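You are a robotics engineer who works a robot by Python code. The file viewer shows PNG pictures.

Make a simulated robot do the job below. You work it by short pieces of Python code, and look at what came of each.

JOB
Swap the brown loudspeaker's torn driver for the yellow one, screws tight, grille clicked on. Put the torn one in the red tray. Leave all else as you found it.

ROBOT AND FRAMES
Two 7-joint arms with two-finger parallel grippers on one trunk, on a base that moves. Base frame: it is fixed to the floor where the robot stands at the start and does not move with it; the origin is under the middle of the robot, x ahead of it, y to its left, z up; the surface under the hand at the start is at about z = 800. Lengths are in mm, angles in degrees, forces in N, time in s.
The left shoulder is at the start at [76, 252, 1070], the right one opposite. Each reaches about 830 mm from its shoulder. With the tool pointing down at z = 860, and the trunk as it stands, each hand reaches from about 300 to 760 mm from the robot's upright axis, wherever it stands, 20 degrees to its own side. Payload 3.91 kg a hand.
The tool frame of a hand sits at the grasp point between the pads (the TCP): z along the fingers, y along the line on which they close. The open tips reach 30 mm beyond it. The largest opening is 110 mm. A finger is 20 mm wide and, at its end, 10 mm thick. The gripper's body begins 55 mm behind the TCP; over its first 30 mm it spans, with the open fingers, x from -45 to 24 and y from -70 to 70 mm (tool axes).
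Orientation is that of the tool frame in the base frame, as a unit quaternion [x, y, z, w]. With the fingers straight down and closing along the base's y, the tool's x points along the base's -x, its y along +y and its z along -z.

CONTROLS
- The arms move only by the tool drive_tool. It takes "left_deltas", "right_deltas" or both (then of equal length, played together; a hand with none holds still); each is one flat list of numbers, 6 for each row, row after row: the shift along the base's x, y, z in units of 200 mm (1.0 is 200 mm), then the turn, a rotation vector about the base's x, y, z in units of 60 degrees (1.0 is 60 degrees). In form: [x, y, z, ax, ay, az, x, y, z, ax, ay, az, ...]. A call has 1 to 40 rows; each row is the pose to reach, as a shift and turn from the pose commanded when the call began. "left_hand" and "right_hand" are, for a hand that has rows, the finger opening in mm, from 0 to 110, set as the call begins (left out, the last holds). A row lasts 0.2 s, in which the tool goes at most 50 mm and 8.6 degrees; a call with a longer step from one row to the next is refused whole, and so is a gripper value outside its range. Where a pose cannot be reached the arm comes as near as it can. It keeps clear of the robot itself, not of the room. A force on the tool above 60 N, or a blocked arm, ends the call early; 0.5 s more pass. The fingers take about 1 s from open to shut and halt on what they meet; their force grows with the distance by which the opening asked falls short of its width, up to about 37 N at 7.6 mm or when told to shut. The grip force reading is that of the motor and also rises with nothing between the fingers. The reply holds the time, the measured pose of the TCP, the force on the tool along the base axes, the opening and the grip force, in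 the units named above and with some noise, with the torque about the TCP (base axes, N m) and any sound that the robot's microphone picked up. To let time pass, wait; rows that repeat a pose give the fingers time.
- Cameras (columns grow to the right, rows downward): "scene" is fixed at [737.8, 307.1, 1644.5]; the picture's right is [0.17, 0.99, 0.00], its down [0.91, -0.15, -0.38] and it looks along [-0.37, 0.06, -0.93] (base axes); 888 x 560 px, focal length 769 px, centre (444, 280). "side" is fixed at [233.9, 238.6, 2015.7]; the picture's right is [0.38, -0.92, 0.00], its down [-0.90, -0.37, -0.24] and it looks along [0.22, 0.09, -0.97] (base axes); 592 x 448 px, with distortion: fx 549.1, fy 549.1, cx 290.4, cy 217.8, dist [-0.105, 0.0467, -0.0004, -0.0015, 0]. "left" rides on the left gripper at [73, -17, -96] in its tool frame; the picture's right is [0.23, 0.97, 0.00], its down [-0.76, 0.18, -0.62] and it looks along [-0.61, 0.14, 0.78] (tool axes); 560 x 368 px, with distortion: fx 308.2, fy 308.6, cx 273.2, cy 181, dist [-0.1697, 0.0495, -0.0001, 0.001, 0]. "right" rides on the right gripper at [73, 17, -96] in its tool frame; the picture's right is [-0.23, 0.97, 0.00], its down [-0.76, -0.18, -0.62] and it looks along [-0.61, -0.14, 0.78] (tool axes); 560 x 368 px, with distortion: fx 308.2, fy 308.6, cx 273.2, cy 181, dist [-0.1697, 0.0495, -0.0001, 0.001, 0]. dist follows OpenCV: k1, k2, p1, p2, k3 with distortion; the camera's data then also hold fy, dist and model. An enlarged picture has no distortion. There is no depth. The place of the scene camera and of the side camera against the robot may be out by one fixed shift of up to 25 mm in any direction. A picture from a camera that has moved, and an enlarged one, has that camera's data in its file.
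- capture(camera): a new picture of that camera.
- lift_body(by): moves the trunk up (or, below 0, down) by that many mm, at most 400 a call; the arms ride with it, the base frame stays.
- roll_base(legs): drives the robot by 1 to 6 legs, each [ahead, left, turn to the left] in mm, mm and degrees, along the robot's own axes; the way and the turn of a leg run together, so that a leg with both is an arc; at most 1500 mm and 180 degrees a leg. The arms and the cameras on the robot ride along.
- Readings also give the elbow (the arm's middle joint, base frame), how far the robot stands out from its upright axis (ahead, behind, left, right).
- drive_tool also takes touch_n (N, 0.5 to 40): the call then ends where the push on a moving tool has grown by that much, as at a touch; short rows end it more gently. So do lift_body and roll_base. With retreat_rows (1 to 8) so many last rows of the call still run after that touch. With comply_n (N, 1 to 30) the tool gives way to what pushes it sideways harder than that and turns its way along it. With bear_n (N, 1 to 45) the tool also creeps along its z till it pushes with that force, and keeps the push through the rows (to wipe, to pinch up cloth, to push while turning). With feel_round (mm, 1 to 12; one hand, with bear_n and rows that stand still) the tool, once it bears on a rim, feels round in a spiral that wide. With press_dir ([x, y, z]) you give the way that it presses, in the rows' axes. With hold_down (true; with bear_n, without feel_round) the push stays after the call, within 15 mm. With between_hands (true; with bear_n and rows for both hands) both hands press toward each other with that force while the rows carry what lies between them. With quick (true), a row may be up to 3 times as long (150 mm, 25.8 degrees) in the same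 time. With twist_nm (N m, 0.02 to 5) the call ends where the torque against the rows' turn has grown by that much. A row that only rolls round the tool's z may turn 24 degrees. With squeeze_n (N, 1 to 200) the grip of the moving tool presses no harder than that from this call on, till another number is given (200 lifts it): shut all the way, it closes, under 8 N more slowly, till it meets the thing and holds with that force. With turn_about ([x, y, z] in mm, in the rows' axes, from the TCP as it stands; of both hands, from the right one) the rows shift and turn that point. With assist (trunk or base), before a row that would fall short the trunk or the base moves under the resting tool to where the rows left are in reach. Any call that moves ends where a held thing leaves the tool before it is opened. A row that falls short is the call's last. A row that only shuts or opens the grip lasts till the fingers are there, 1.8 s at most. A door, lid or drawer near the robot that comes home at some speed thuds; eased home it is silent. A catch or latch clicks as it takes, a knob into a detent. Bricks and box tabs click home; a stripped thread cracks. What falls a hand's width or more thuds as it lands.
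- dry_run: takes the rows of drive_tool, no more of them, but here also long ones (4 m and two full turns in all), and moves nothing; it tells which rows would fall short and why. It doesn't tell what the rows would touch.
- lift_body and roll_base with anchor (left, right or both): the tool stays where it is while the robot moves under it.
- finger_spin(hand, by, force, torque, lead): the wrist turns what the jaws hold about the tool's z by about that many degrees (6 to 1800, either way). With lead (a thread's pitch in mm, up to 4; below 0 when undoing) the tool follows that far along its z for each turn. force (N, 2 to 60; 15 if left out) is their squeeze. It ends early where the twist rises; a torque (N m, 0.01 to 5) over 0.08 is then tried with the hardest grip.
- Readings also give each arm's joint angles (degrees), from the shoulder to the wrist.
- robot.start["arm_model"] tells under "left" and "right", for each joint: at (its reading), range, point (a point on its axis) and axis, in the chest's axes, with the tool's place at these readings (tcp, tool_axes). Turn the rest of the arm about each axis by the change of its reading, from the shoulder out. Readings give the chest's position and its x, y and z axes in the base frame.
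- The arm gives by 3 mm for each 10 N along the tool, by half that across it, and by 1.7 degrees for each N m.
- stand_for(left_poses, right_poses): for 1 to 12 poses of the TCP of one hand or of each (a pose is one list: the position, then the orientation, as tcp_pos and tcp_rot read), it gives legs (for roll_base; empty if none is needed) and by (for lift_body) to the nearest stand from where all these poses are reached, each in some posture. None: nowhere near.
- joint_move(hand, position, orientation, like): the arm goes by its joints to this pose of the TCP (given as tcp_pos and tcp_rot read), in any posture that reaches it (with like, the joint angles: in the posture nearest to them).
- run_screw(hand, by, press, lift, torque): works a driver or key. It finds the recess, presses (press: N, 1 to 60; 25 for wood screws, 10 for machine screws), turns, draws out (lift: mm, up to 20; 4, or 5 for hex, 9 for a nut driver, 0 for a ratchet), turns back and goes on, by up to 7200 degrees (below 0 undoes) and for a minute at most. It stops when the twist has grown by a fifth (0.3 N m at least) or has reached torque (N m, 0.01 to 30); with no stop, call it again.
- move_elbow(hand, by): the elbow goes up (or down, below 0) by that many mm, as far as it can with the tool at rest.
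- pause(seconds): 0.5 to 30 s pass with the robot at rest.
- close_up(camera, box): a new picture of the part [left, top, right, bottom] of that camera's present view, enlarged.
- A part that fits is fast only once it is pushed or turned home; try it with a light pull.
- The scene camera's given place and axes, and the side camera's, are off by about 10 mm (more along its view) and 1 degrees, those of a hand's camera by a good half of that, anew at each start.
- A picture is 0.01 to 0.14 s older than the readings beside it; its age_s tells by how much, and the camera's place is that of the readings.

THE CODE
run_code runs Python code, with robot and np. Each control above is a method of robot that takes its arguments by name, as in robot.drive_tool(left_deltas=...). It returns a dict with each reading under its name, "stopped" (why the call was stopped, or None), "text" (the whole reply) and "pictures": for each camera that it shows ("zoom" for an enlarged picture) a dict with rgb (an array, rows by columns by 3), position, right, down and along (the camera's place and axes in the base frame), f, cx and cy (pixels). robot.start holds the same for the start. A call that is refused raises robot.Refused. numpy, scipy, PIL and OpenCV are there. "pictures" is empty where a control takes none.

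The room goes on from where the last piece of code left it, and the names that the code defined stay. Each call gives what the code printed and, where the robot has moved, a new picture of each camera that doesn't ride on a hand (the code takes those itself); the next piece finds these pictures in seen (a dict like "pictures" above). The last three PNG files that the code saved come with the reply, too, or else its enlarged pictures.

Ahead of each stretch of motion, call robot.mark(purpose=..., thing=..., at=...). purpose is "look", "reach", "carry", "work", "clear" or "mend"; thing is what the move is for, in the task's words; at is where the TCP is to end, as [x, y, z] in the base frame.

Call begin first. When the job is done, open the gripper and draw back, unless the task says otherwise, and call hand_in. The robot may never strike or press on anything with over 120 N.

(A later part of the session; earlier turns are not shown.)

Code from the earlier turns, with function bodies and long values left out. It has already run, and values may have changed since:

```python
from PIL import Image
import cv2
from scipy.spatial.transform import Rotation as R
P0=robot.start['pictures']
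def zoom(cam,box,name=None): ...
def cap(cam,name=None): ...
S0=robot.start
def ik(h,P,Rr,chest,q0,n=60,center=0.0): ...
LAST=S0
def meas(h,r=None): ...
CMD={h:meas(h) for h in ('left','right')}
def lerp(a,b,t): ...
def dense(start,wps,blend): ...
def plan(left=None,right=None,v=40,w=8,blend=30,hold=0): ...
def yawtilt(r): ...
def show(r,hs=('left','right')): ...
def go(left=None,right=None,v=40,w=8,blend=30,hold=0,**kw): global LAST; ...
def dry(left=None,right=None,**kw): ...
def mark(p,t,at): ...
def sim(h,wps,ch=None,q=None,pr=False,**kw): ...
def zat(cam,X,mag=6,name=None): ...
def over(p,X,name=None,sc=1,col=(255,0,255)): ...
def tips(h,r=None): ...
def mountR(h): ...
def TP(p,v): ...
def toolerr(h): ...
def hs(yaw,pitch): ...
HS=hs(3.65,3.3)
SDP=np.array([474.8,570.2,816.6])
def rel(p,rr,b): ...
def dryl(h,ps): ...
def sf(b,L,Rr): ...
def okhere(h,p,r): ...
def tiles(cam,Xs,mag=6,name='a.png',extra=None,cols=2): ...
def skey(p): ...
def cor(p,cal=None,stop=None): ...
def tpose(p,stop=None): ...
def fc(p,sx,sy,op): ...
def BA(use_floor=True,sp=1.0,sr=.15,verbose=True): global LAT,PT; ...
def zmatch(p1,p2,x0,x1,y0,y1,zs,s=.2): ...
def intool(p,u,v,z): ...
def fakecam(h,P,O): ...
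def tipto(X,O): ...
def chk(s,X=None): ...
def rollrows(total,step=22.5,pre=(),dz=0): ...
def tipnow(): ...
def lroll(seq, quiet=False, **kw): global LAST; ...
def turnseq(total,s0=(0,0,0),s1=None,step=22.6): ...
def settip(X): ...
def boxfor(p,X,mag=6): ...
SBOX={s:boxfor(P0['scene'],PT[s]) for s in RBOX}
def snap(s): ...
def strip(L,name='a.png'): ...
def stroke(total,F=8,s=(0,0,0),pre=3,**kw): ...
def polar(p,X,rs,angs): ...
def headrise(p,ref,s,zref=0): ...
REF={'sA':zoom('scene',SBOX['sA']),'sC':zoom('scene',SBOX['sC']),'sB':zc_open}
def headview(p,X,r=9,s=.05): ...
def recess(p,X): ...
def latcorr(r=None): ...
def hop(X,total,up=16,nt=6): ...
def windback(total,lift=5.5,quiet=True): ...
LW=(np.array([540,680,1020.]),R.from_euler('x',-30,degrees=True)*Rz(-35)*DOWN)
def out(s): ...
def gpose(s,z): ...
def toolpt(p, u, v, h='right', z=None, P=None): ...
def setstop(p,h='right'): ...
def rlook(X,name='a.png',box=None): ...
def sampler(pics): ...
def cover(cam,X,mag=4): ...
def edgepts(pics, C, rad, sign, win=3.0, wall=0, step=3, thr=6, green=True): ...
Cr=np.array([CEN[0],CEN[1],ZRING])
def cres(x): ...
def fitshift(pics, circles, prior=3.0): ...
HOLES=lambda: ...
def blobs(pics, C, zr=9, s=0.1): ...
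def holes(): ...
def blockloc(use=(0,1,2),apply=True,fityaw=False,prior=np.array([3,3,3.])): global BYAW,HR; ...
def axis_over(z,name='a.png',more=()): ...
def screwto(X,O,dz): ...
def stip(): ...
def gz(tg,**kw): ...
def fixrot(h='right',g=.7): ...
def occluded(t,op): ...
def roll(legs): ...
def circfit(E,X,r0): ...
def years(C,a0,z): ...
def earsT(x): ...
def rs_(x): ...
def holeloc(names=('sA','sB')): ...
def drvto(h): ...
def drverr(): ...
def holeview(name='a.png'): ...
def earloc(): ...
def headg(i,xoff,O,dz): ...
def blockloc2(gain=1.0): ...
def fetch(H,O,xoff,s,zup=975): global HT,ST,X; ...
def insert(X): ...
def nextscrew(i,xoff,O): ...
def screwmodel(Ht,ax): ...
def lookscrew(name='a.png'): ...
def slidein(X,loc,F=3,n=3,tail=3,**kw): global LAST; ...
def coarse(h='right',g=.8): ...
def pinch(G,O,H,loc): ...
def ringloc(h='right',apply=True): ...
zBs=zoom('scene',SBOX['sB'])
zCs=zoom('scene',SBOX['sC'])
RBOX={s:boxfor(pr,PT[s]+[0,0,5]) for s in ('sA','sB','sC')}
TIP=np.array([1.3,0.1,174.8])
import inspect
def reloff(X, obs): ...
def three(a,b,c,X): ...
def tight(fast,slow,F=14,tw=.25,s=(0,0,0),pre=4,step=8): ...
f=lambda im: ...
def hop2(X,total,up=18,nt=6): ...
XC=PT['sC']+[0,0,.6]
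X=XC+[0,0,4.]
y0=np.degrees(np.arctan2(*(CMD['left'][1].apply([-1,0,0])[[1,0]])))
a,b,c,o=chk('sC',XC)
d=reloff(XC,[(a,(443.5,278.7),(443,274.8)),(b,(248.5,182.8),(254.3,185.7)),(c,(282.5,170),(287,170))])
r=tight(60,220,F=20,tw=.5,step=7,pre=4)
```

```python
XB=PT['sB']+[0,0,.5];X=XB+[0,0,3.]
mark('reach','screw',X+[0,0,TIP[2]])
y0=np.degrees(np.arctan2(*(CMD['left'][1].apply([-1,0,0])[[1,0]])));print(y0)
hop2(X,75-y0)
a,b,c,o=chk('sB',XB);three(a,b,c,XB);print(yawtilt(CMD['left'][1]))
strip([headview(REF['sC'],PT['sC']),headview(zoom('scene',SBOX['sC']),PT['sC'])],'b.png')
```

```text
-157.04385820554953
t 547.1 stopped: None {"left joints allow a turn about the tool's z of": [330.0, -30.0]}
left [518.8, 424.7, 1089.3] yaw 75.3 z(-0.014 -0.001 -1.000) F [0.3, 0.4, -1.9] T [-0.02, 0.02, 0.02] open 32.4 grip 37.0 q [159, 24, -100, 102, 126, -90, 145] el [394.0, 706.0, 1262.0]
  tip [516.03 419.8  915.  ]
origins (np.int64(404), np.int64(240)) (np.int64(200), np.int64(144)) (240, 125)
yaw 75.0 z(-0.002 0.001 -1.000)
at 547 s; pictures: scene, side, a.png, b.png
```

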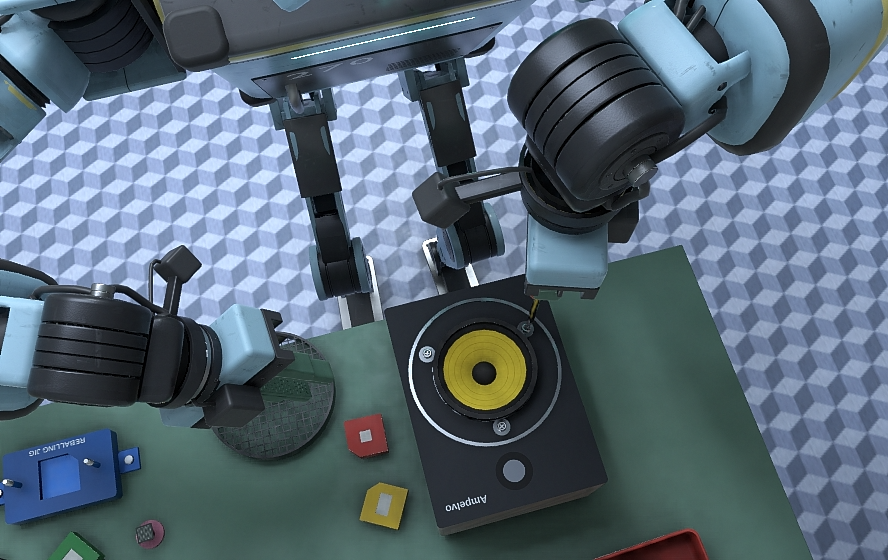

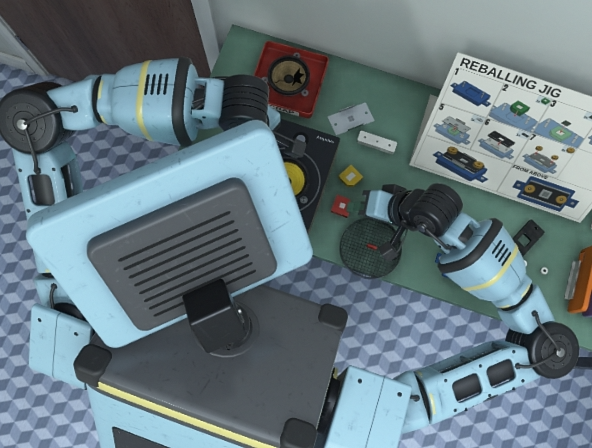

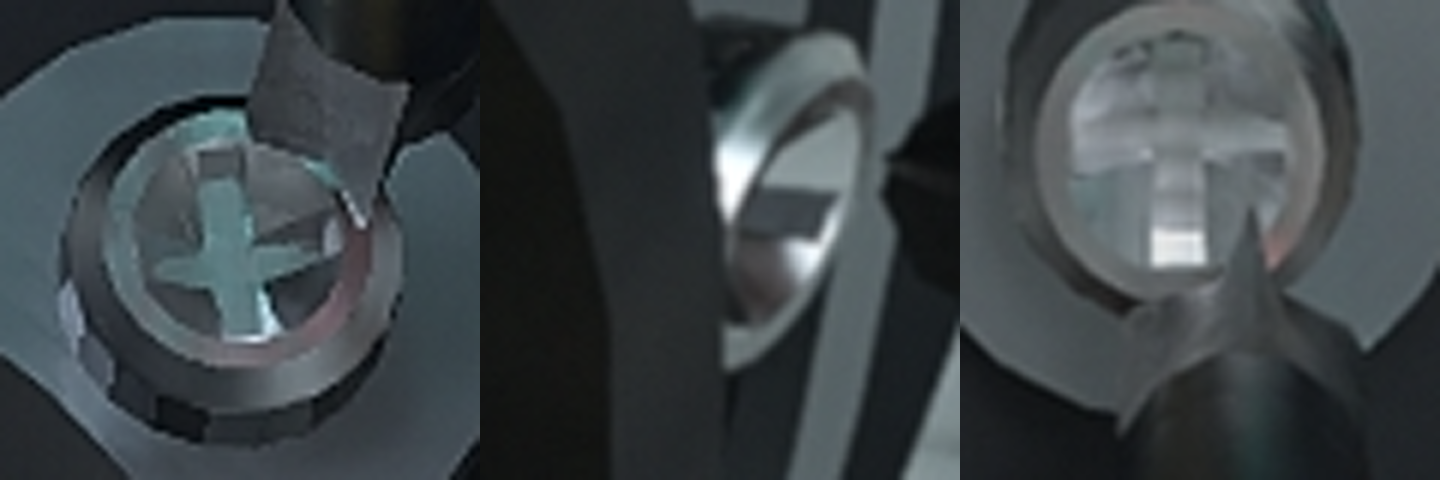

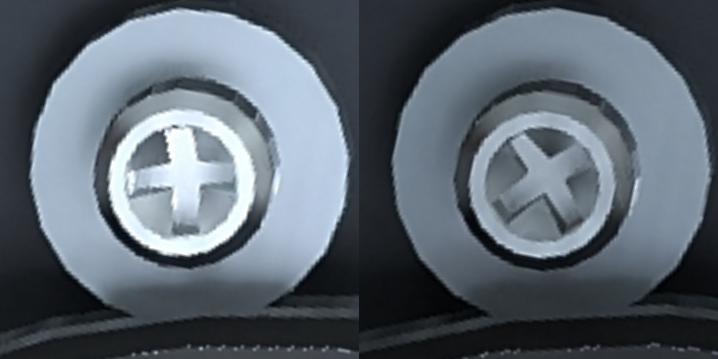

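```python
d=reloff(XB,[(a,(443.5,279.5),(456.5,263.3)),(b,(252.5,178.2),(267.5,173.2)),(c,(276.3,149.7),(287,170))]);print(d)
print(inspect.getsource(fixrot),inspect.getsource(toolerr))
Os=R.concatenate([tpose(cap('left'))[1] for i in range(6)]).mean();print(yawtilt(Os))
```

```text
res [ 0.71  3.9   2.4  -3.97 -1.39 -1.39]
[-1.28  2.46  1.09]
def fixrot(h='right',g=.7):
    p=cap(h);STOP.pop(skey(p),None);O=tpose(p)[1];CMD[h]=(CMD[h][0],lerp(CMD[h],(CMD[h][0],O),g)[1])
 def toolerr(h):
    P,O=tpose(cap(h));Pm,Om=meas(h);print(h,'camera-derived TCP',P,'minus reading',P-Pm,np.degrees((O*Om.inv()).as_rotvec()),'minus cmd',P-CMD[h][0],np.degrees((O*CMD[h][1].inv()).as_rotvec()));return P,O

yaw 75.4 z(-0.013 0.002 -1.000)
at 547 s; pictures: none, as the robot has not moved
```

```python
OV=CMD['left'][1]
CMD['left']=(CMD['left'][0],Os);settip(XB+[-1.3,2.35,1.5])
go(left=[tipto(XB+[0,0,2.0],OV)])
a,b,c,o=chk('sB',XB);three(a,b,c,XB)
```

```text
t 547.7 stopped: None {"left joints allow a turn about the tool's z of": [330.0, -30.0]}
left [519.9, 422.0, 1089.4] yaw 74.8 z(-0.004 -0.001 -1.000) F [-0.3, 0.2, -1.0] T [0.01, 0.07, -0.03] open 32.4 grip 36.9 q [158, 24, -98, 102, 124, -91, 146] el [396.0, 706.0, 1260.0]
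origins (np.int64(404), np.int64(240)) (np.int64(201), np.int64(144)) (240, 125)
at 548 s; pictures: scene, side, a.png
```

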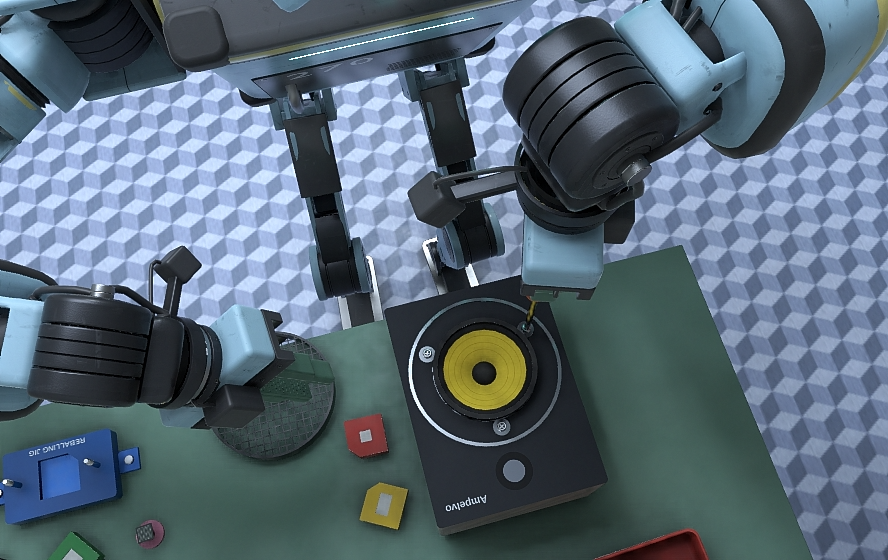

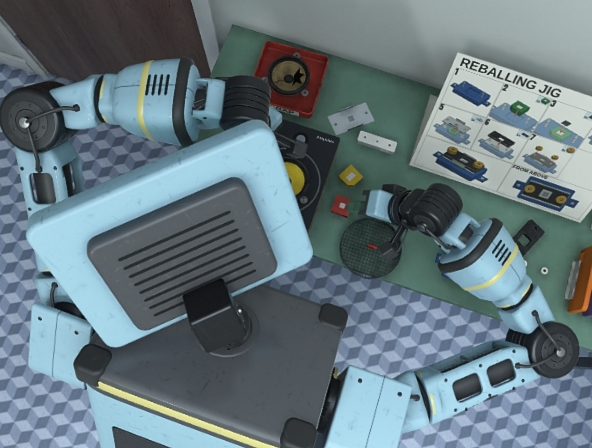

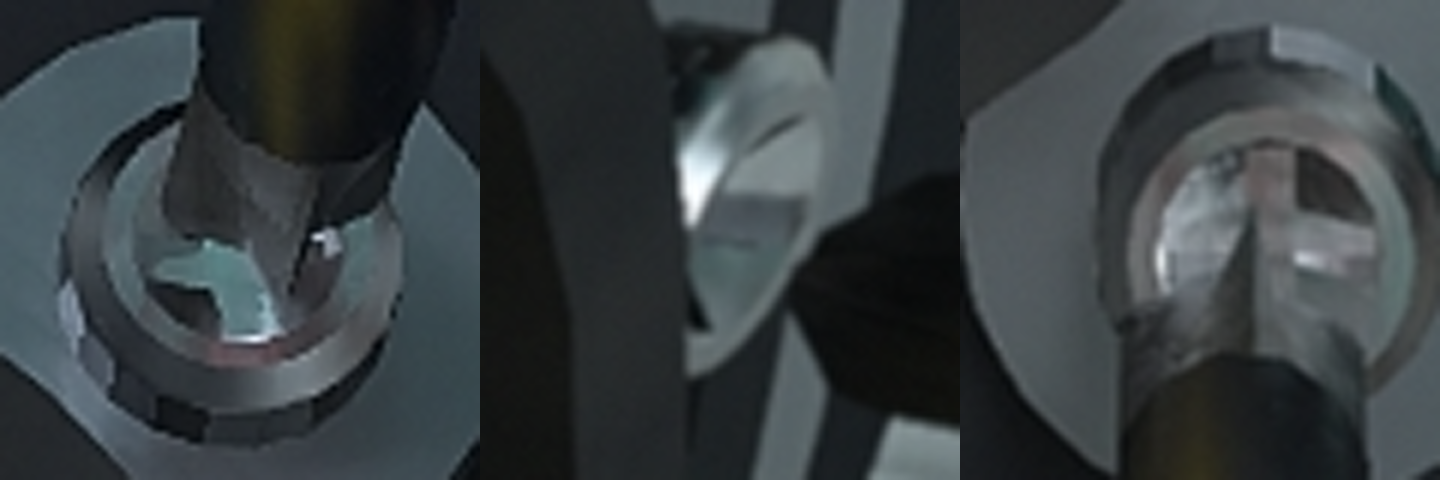

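```python
d=reloff(XB,[(a,(443.5,279.5),(446.5,277.5)),(b,(247.7,179),(254.3,189.8)),(c,(292,167.5),(287,170))]);print(d)
assert np.linalg.norm(d[:2])<1.4
settip(XB+d)
mark('work','screw',XB+[0,0,TIP[2]-3])
r=tight(130,185,F=20,tw=.5,step=7,pre=4,s=(-d[0],-d[1],0))
print(headrise(zoom('scene',SBOX['sB']),zBs,'sB',3.6),headrise(zoom('scene',SBOX['sB']),REF['sB'],'sB',0))
Image.fromarray(snap('sB')).save('a.png');print({k:v for k,v in r.items() if k not in S0 and k not in('text','pictures')},r['left_opening'])
```

```text
res [-1.25  3.66  1.65 -2.97 -0.64  0.69]
[ 0.88 -0.07  1.79]
t 555.8 tip [516.66 419.46 908.22] F [1.2, 0.7, 19.6] T [0.04, -0.11, 0.23] None None yaw 120.8 z(0.010 0.001 -1.000)
(-0.4, np.float64(0.47)) (-0.05, np.float64(0.36))
{"left joints allow a turn about the tool's z of": [10.0, -340.0]} 32.2
at 556 s; pictures: scene, side, a.png
```

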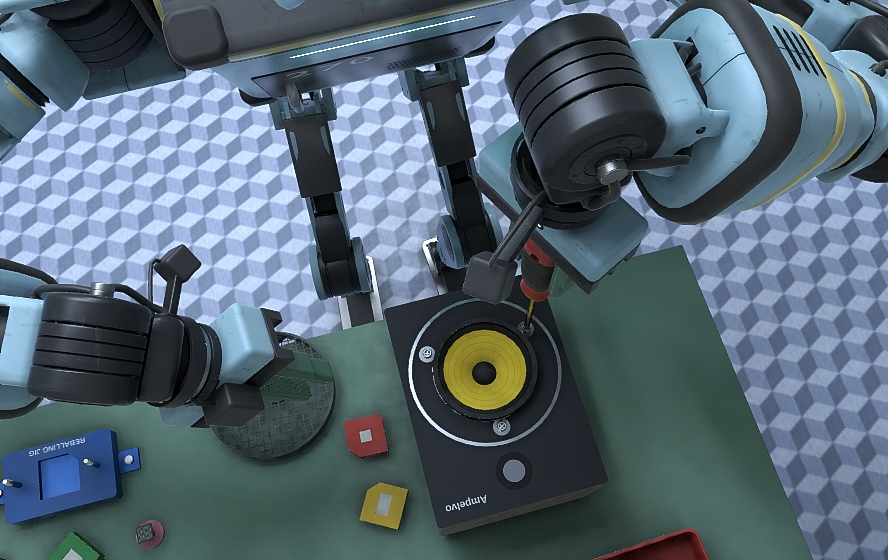

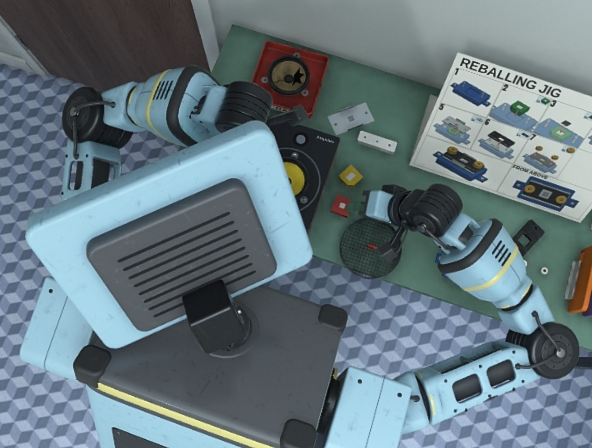

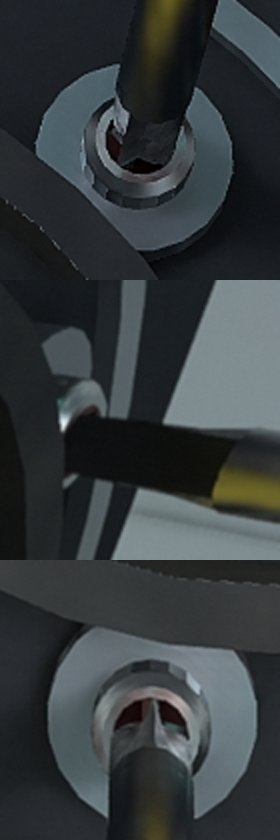

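```python
windback(272,lift=7.5);i0=snap('sB')
r=tight(0,43,F=20,tw=.62,step=4.5,pre=5)
Image.fromarray(np.hstack([i0,snap('sB')])).save('a.png');print({k:v for k,v in r.items() if k not in S0 and k not in('text','pictures')},r['left_opening']);show(r)
```

```text
t 565.6 tip [516.66 419.46 908.57] F [-0.9, 1.4, 18.8] T [0.23, 0.07, 0.42] None None yaw -10.3 z(0.002 0.004 -1.000)
{"left joints allow a turn about the tool's z of": [240.0, -120.0]} 32.2
t 565.6 stopped: None {"left joints allow a turn about the tool's z of": [240.0, -120.0]}
left [518.5, 417.9, 1084.1] yaw -10.3 z(0.002 0.004 -1.000) F [-0.9, 1.4, 18.8] T [0.23, 0.07, 0.42] open 32.2 grip 36.8 q [149, 24, -87, 102, 118, -98, 66] el [422.0, 705.0, 1219.0]
right [538.7, 200.6, 960.7] yaw 11.5 z(-0.002 0.572 -0.820) F [-0.1, 0.0, 0.0] T [-0.02, 0.01, 0.0] open 20.3 grip 0.0 q [111, 58, -69, 124, -76, 70, -125] el [409.0, -176.0, 1047.0]
at 566 s; pictures: scene, side, a.png
```

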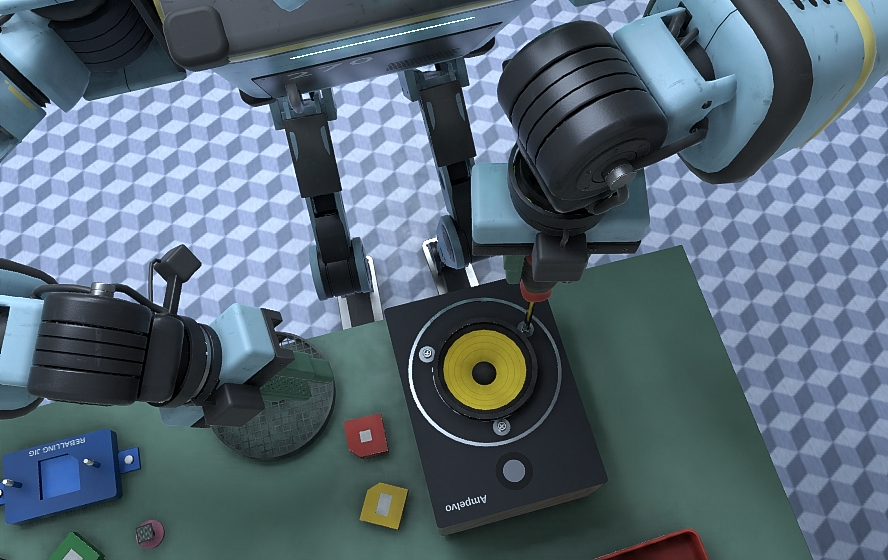

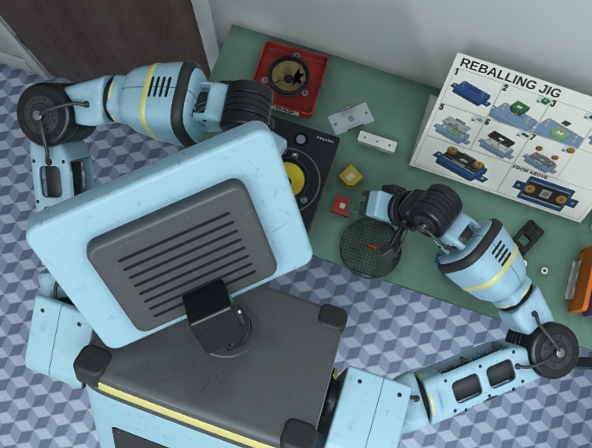

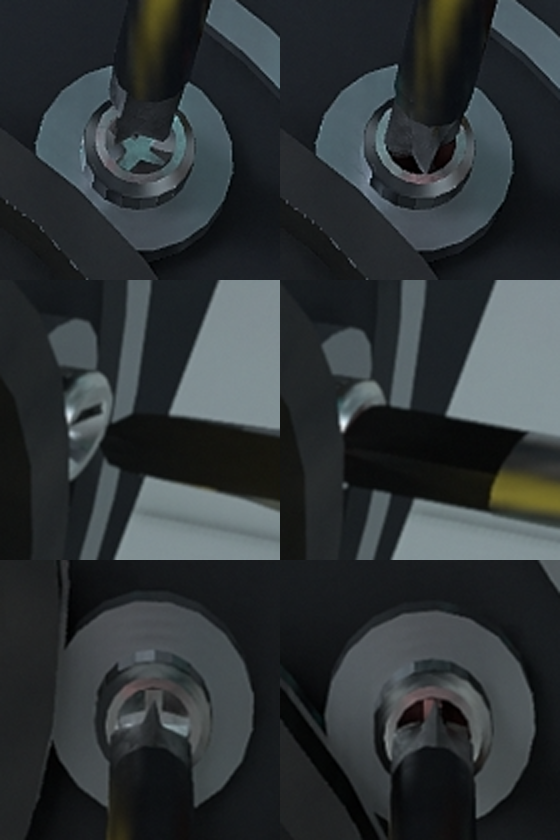

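```python
c1=zoom('left',[222,25,315,86])
r=tight(0,18,F=21,tw=.2,step=3.6,pre=0,s=latcorr()*.5)
c2=zoom('left',[222,25,315,86]);p=cap('left')
Image.fromarray(np.hstack([cv2.resize(p['rgb'],(560,369)),f(c1['rgb'][125:205,240:320]),f(c2['rgb'][125:205,240:320])])).save('a.png');print({k:v for k,v in r.items() if k not in S0 and k not in('text','pictures')},r['left_opening'])
```

```text
t 567.5 tip [516.46 420.11 908.83] F [-0.5, 0.4, -0.3] T [0.04, 0.05, 0.03] stopped in row 4 (left hand): the torque grew by the amount asked; the commanded pose is now the measured one None yaw -21.9 z(-0.000 -0.002 -1.000)
{"left joints allow a turn about the tool's z of": [230.0, -130.0], 'stopped in row 4 (left hand)': 'the torque grew by the amount asked; the commanded pose is now the measured one'} 32.2
at 568 s; pictures: scene, side, a.png
```

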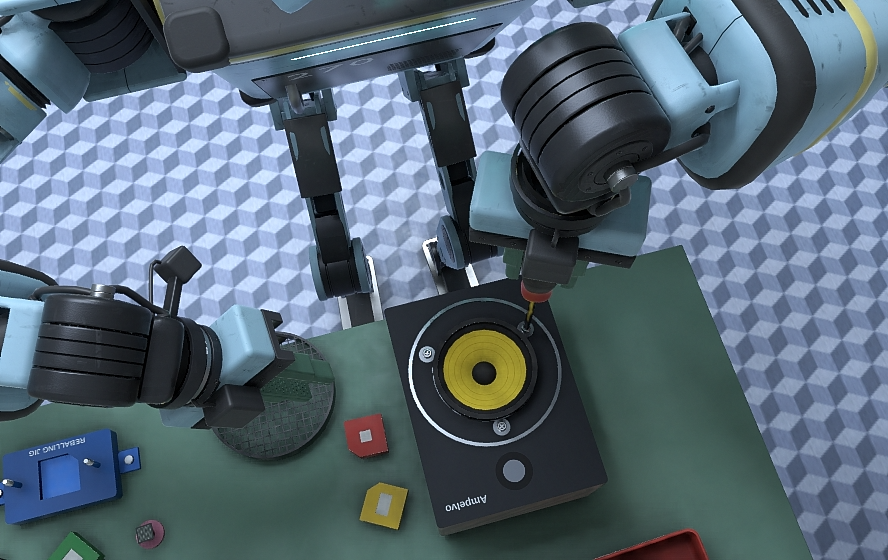

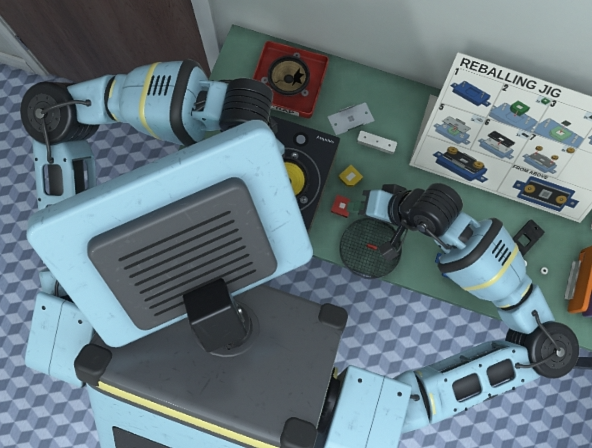

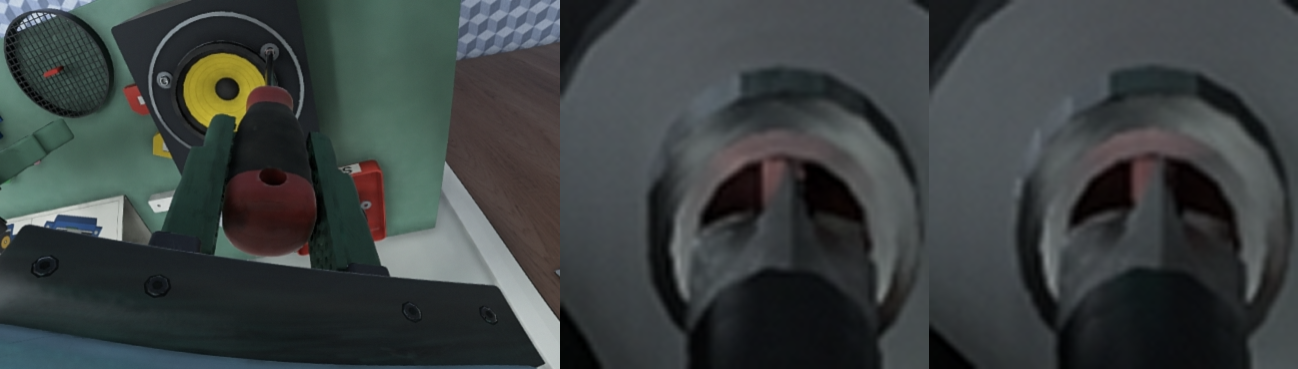

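```python
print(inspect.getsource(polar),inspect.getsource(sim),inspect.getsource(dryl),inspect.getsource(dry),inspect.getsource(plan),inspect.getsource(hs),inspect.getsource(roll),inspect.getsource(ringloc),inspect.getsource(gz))
print(LW[0],yawtilt(LW[1]) if isinstance(LW,tuple) else LW)
def edge_r(p,X,r0,r1,angs):
    rs=np.arange(r0,r1,.02);m=polar(p,X,rs,angs);m=m if m.ndim==2 else m.mean(2)
    g=np.abs(np.diff(m,axis=1));out=[]
    for row in g:
        i=row.argmax();lo=max(0,i-10);w=row[lo:i+11]**2;out.append(((rs[lo:lo+len(w)]+.01)@w/w.sum(),row.max()))
    return np.array(out)
NOW={s:zoom('scene',SBOX[s]) for s in('sA','sC')}
for s in('sA','sC'):
    res=[]
    for p in(REF[s],NOW[s]):
        an=np.arange(0,360,3);e=edge_r(p,PT[s],3.35,3.95,an);A=np.c_[np.cos(np.radians(an)),np.sin(np.radians(an)),np.ones(len(an))];k=np.ones(len(an),bool)
        for it in range(5):
            x=np.linalg.lstsq(A[k],e[k,0],rcond=None)[0];rr=A@x-e[:,0];k=np.abs(rr)<max(.05,2*rr[k].std())
        res.append(x)
    print(s,np.round(res,3).tolist(),np.round(res[1]-res[0],3).tolist(),'per mm height',((PT[s]-P0['scene']['position'])[:2]/733).round(3).tolist())
A=[];B=[]
for s in('sA','sC'):
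    v=PT[s]-np.r_[Cr[:2],0];a0=np.degrees(np.arctan2(v[1],v[0]));an=np.arange(a0-35,a0+35,.5)
    e0=edge_r(REF[s],np.r_[Cr[:2],906],72,75,an);e1=edge_r(NOW[s],np.r_[Cr[:2],906],72,75,an)
    A.append(np.c_[np.cos(np.radians(an)),np.sin(np.radians(an))]);B.append(e1[:,0]-e0[:,0]);print(np.median(e0[:,0]))
A=np.vstack(A);B=np.concatenate(B);k=np.abs(B)<.6
for it in range(5):
    x=np.linalg.lstsq(A[k],B[k],rcond=None)[0];rr=A@x-B;k=np.abs(rr)<2.5*rr[k].std()
print('ring shift',x.round(3).tolist(),rr[k].std())
```

```text
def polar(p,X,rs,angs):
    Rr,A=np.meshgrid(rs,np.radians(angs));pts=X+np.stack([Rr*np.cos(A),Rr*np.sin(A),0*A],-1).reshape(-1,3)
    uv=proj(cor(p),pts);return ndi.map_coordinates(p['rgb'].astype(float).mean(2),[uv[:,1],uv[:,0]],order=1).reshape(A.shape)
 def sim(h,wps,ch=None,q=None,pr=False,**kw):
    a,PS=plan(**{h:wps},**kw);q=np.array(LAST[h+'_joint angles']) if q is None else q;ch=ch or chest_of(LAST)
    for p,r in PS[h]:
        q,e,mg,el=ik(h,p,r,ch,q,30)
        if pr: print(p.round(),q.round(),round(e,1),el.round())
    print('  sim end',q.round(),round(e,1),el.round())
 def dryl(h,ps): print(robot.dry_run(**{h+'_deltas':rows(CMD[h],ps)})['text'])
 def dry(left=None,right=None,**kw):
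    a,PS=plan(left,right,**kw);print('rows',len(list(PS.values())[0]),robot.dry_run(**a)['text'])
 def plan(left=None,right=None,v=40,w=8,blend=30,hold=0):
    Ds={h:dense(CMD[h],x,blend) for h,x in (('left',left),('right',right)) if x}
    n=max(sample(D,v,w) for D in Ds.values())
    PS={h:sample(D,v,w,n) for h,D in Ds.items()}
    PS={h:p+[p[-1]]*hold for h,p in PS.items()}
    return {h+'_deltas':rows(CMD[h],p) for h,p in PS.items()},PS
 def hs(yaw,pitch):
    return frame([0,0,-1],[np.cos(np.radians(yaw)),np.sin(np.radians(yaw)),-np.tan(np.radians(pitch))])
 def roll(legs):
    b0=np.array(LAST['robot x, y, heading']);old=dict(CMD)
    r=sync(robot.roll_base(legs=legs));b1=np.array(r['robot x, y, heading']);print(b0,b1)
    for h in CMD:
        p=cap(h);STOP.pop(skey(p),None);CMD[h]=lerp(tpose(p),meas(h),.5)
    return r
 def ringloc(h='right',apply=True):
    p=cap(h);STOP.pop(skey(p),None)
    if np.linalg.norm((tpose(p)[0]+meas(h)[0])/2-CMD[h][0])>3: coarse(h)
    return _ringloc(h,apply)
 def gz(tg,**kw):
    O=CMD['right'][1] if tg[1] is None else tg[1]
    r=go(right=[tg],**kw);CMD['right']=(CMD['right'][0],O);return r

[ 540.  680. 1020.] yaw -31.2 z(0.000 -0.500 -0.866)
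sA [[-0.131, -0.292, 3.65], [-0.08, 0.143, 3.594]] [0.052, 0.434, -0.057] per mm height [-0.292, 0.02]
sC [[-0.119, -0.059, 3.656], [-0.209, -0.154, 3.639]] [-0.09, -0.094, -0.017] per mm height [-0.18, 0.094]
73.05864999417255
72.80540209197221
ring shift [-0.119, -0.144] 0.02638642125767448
at 568 s; pictures: 1675_zoom.png, 1676_zoom.png
```

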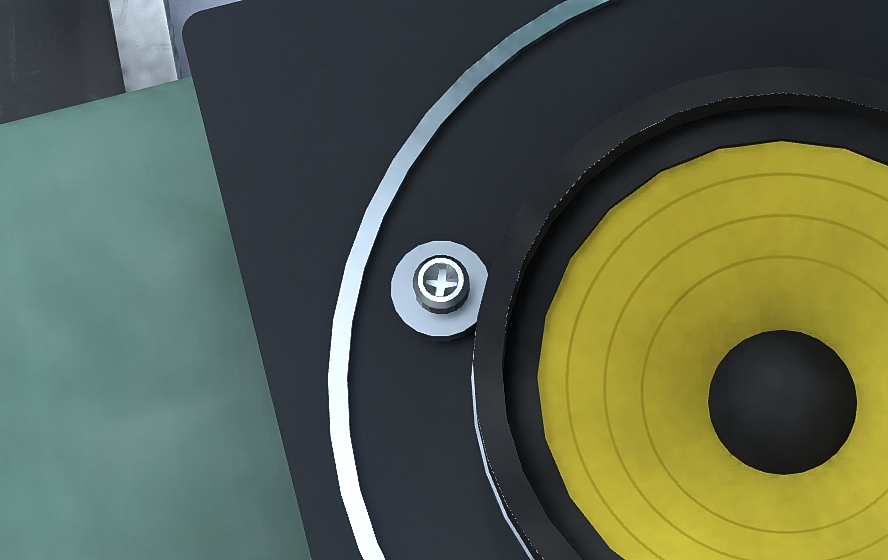

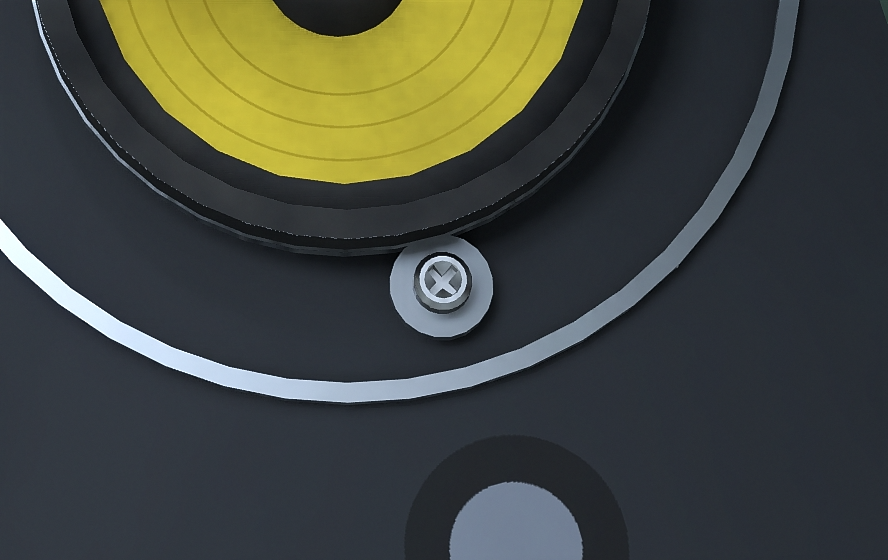

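```python
Ps=[tpose(cap('left')) for i in range(4)];CMD['left']=((np.mean([p for p,o in Ps],0)+meas('left')[0])/2,R.concatenate([o for p,o in Ps]+[meas('left')[1]]).mean());print(CMD['left'][0],yawtilt(CMD['left'][1]))
P=CMD['left'][0];print(SDP,yawtilt(HS))
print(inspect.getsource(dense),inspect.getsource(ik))
for j in robot.start['arm_model']['left']['joints'] if 'joints' in robot.start['arm_model']['left'] else [robot.start['arm_model']['left']]: print(j)
wp=[(P+[0,0,35],CMD['left'][1]),(np.array([510,570,1100.]),None),(SDP+[0,0,60],HS),(SDP+[0,0,10],HS)]
sim('left',wp,pr=True);dry(left=wp)
print(robot.stand_for(left_poses=[list(SDP)+list(HS.as_quat())])['text'])
```

```text
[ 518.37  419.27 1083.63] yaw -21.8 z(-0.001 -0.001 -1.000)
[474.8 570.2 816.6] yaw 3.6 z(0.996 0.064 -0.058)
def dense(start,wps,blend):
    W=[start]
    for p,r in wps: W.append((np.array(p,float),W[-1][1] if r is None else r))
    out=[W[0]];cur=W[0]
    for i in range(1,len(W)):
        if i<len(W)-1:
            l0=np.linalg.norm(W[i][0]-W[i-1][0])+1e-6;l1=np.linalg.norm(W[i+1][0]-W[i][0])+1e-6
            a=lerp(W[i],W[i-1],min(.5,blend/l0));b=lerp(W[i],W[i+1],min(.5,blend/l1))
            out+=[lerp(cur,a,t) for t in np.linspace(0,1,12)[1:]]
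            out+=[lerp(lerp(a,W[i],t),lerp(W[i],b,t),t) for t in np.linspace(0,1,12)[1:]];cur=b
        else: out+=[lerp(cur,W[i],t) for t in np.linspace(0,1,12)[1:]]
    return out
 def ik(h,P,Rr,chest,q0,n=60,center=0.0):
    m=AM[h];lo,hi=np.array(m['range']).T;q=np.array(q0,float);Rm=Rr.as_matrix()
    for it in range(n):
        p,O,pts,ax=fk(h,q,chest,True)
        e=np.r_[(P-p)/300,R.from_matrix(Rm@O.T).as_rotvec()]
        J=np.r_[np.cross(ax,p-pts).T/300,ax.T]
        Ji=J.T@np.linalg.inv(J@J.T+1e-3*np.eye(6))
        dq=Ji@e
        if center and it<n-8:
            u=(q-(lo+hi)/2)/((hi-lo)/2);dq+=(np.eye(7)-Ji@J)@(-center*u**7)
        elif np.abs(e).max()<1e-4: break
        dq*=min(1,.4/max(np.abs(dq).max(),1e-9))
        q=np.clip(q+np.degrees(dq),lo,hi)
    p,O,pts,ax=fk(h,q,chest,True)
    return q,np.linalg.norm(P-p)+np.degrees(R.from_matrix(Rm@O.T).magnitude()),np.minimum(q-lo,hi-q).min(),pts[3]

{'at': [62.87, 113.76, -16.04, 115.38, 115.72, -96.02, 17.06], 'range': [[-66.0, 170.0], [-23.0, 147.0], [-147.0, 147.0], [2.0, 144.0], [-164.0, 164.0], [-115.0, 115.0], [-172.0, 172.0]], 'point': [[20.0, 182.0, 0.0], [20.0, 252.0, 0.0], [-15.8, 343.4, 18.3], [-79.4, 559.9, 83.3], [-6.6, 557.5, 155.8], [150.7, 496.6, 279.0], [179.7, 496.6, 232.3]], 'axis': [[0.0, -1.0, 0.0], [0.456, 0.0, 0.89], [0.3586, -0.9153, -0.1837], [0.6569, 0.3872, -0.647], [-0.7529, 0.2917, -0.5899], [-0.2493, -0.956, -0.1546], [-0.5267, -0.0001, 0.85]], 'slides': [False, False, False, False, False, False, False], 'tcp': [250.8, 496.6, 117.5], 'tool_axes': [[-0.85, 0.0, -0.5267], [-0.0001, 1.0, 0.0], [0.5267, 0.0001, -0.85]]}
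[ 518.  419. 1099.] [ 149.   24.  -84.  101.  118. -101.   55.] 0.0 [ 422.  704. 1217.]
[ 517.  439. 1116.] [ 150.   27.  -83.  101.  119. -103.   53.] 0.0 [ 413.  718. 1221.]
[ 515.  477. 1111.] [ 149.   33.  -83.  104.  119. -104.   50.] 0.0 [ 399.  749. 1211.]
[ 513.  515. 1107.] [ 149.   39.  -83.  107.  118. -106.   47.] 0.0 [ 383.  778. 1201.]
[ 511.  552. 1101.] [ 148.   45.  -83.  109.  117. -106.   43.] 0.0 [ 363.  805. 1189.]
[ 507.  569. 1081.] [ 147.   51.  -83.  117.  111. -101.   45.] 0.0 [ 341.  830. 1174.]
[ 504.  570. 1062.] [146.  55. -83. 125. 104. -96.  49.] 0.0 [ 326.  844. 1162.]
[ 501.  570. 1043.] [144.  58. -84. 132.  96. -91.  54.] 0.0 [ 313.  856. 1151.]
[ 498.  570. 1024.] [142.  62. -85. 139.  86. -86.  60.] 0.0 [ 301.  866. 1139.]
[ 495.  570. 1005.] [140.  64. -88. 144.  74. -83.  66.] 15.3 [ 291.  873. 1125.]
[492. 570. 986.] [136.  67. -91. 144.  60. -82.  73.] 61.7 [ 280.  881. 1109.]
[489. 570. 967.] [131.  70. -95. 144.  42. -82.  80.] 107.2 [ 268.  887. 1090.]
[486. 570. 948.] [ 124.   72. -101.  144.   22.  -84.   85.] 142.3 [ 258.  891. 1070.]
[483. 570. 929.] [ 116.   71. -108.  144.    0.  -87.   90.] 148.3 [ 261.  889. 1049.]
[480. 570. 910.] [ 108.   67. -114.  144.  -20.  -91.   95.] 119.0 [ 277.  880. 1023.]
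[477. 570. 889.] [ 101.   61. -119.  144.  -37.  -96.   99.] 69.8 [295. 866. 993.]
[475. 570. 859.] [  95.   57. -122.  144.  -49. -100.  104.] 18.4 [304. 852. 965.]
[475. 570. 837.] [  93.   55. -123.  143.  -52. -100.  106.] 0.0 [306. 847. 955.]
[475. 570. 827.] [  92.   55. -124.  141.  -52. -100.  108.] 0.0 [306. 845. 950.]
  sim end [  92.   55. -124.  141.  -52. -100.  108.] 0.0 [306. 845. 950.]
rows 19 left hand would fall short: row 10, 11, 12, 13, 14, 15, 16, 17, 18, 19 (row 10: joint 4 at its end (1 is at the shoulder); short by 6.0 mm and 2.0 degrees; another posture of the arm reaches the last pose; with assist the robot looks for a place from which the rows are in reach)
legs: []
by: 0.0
at 568 s; pictures: scene, side
```

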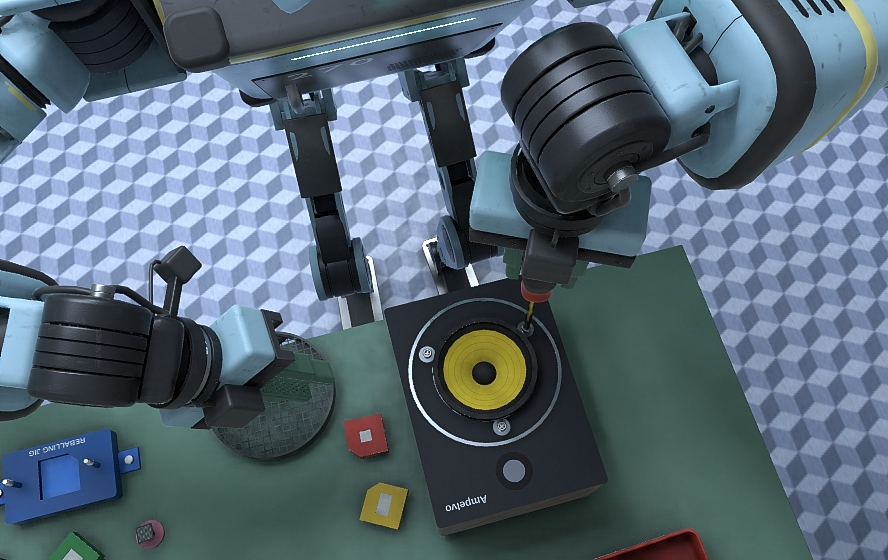

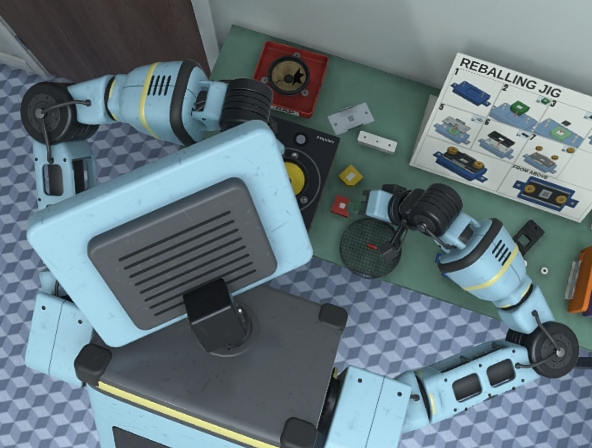

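```python
hd=np.radians(4.3);BACK=140*np.array([np.cos(hd),np.sin(hd),0])
LW2=SDP+BACK+[0,0,125]
wp=[(P+[0,0,35],CMD['left'][1]),(np.array([590,570,1080.]),lerp(CMD['left'],(P,HS),.42)[1]),(LW2,HS)]
sim('left',wp,pr=True,blend=40);dry(left=wp,blend=40)
a_,PS=plan(left=wp,blend=40)
print(np.round([np.r_[p+o.apply(TIP),p+o.apply([95,-17,-96])] for p,o in PS['left']]))
Image.fromarray(P0['side']['rgb']).resize((1184,896)).save('a.png')
```

```text
[ 518.  419. 1099.] [ 149.   24.  -84.  101.  118. -101.   55.] 0.0 [ 422.  704. 1217.]
[ 528.  439. 1112.] [ 150.   27.  -84.  102.  115. -101.   54.] 0.0 [ 411.  722. 1221.]
[ 543.  471. 1105.] [150.  34. -84. 108. 108. -97.  53.] 0.0 [ 395.  755. 1212.]
[ 558.  502. 1097.] [149.  40. -85. 113. 100. -93.  53.] 0.0 [ 377.  786. 1199.]
[ 573.  534. 1089.] [148.  47. -86. 118.  92. -89.  52.] 0.0 [ 356.  814. 1183.]
[ 585.  557. 1077.] [146.  52. -87. 122.  83. -84.  54.] 0.0 [ 338.  835. 1166.]
[ 592.  569. 1061.] [143.  56. -89. 128.  72. -79.  59.] 0.0 [ 325.  849. 1149.]
[ 597.  573. 1041.] [140.  59. -92. 133.  59. -75.  66.] 0.0 [ 318.  858. 1132.]
[ 601.  575. 1020.] [135.  60. -94. 137.  43. -74.  74.] 0.0 [ 316.  862. 1113.]
[604. 576. 999.] [129.  61. -97. 139.  26. -74.  82.] 0.0 [ 317.  864. 1092.]
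[608. 578. 978.] [ 123.   60. -100.  140.    8.  -75.   90.] 0.0 [ 321.  863. 1069.]
[611. 579. 960.] [ 117.   59. -103.  138.   -6.  -77.   96.] 0.0 [ 325.  859. 1048.]
[613. 580. 948.] [ 113.   58. -104.  137.  -15.  -79.  100.] 0.0 [ 329.  855. 1034.]
[614. 581. 942.] [ 111.   57. -105.  136.  -20.  -80.  102.] 0.0 [ 331.  853. 1027.]
  sim end [ 111.   57. -105.  136.  -20.  -80.  102.] 0.0 [ 331.  853. 1027.]
rows 14 every row is in reach
[[ 517.  420.  925.  424.  439. 1195.]
 [ 541.  437.  938.  425.  458. 1200.]
 [ 579.  466.  935.  429.  488. 1178.]
 [ 617.  496.  933.  435.  517. 1154.]
 [ 653.  526.  934.  443.  546. 1129.]
 [ 685.  549.  935.  451.  566. 1099.]
 [ 711.  561.  932.  456.  573. 1065.]
 [ 732.  567.  930.  462.  573. 1027.]
 [ 749.  571.  927.  468.  570.  988.]
 [ 764.  576.  927.  478.  567.  950.]
 [ 775.  581.  928.  489.  563.  913.]
 [ 783.  586.  929.  501.  560.  882.]
 [ 787.  590.  930.  510.  558.  862.]
 [ 788.  592.  930.  514.  557.  852.]]
at 568 s; pictures: scene, side, a.png
```

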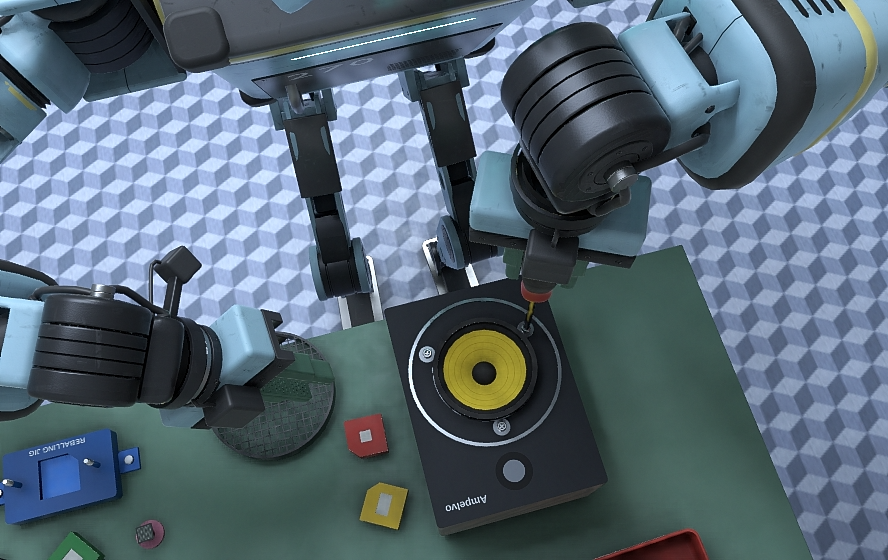

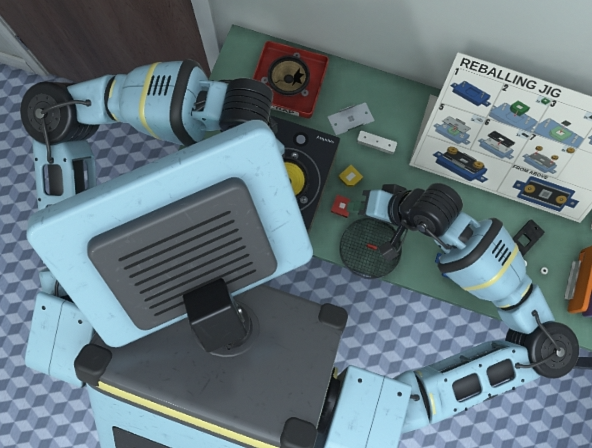

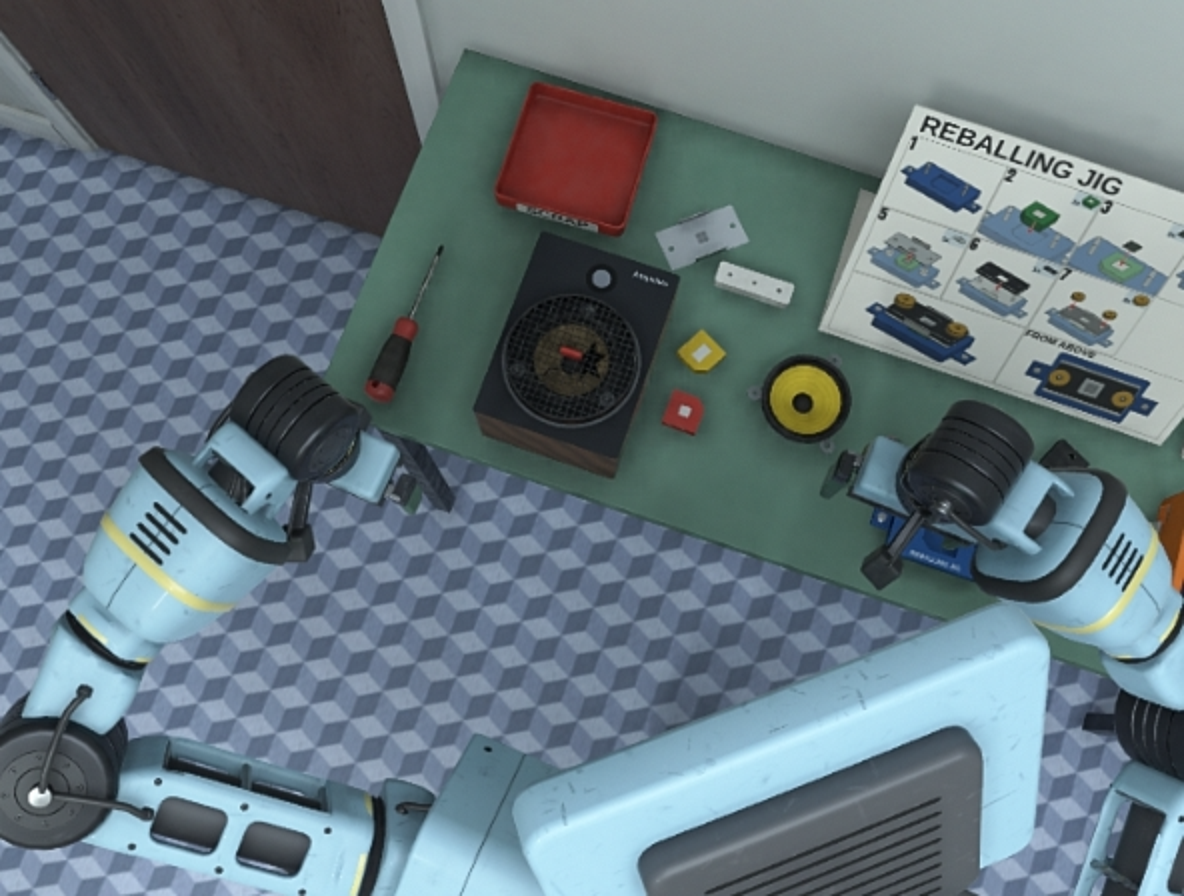

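```python
LW2=SDP+BACK+[0,0,135]
wp=[(P+[0,0,42],CMD['left'][1]),(np.array([592,570,1088.]),lerp(CMD['left'],(P,HS),.42)[1]),(LW2,HS)]
dry(left=wp,blend=40,w=6.5)
mark('carry','screwdriver',LW2)
r=go(left=wp,blend=40,w=6.5)
Image.fromarray(np.vstack([np.hstack([headview(REF[s],PT[s]) for s in('sA','sB','sC')]),np.hstack([headview(zoom('scene',SBOX[s]),PT[s]) for s in('sA','sB','sC')])])).save('a.png')
Image.fromarray(np.hstack([zoom('right',RBOX[s])['rgb'] for s in('sA','sC')])).save('b.png')
zg=zoom('side',[320,200,420,290],'c.png')
```

```text
rows 17 every row is in reach
t 571.2 stopped: None {"left joints allow a turn about the tool's z of": [300.0, -180.0]}
left [616.0, 579.1, 951.4] yaw -1.2 z(0.997 0.062 -0.055) F [1.1, 0.8, -1.3] T [0.03, 0.04, 0.01] open 32.2 grip 37.3 q [112, 57, -103, 136, -18, -80, 100] el [332.0, 851.0, 1028.0]
at 571 s; pictures: scene, side, a.png, b.png, c.png
```

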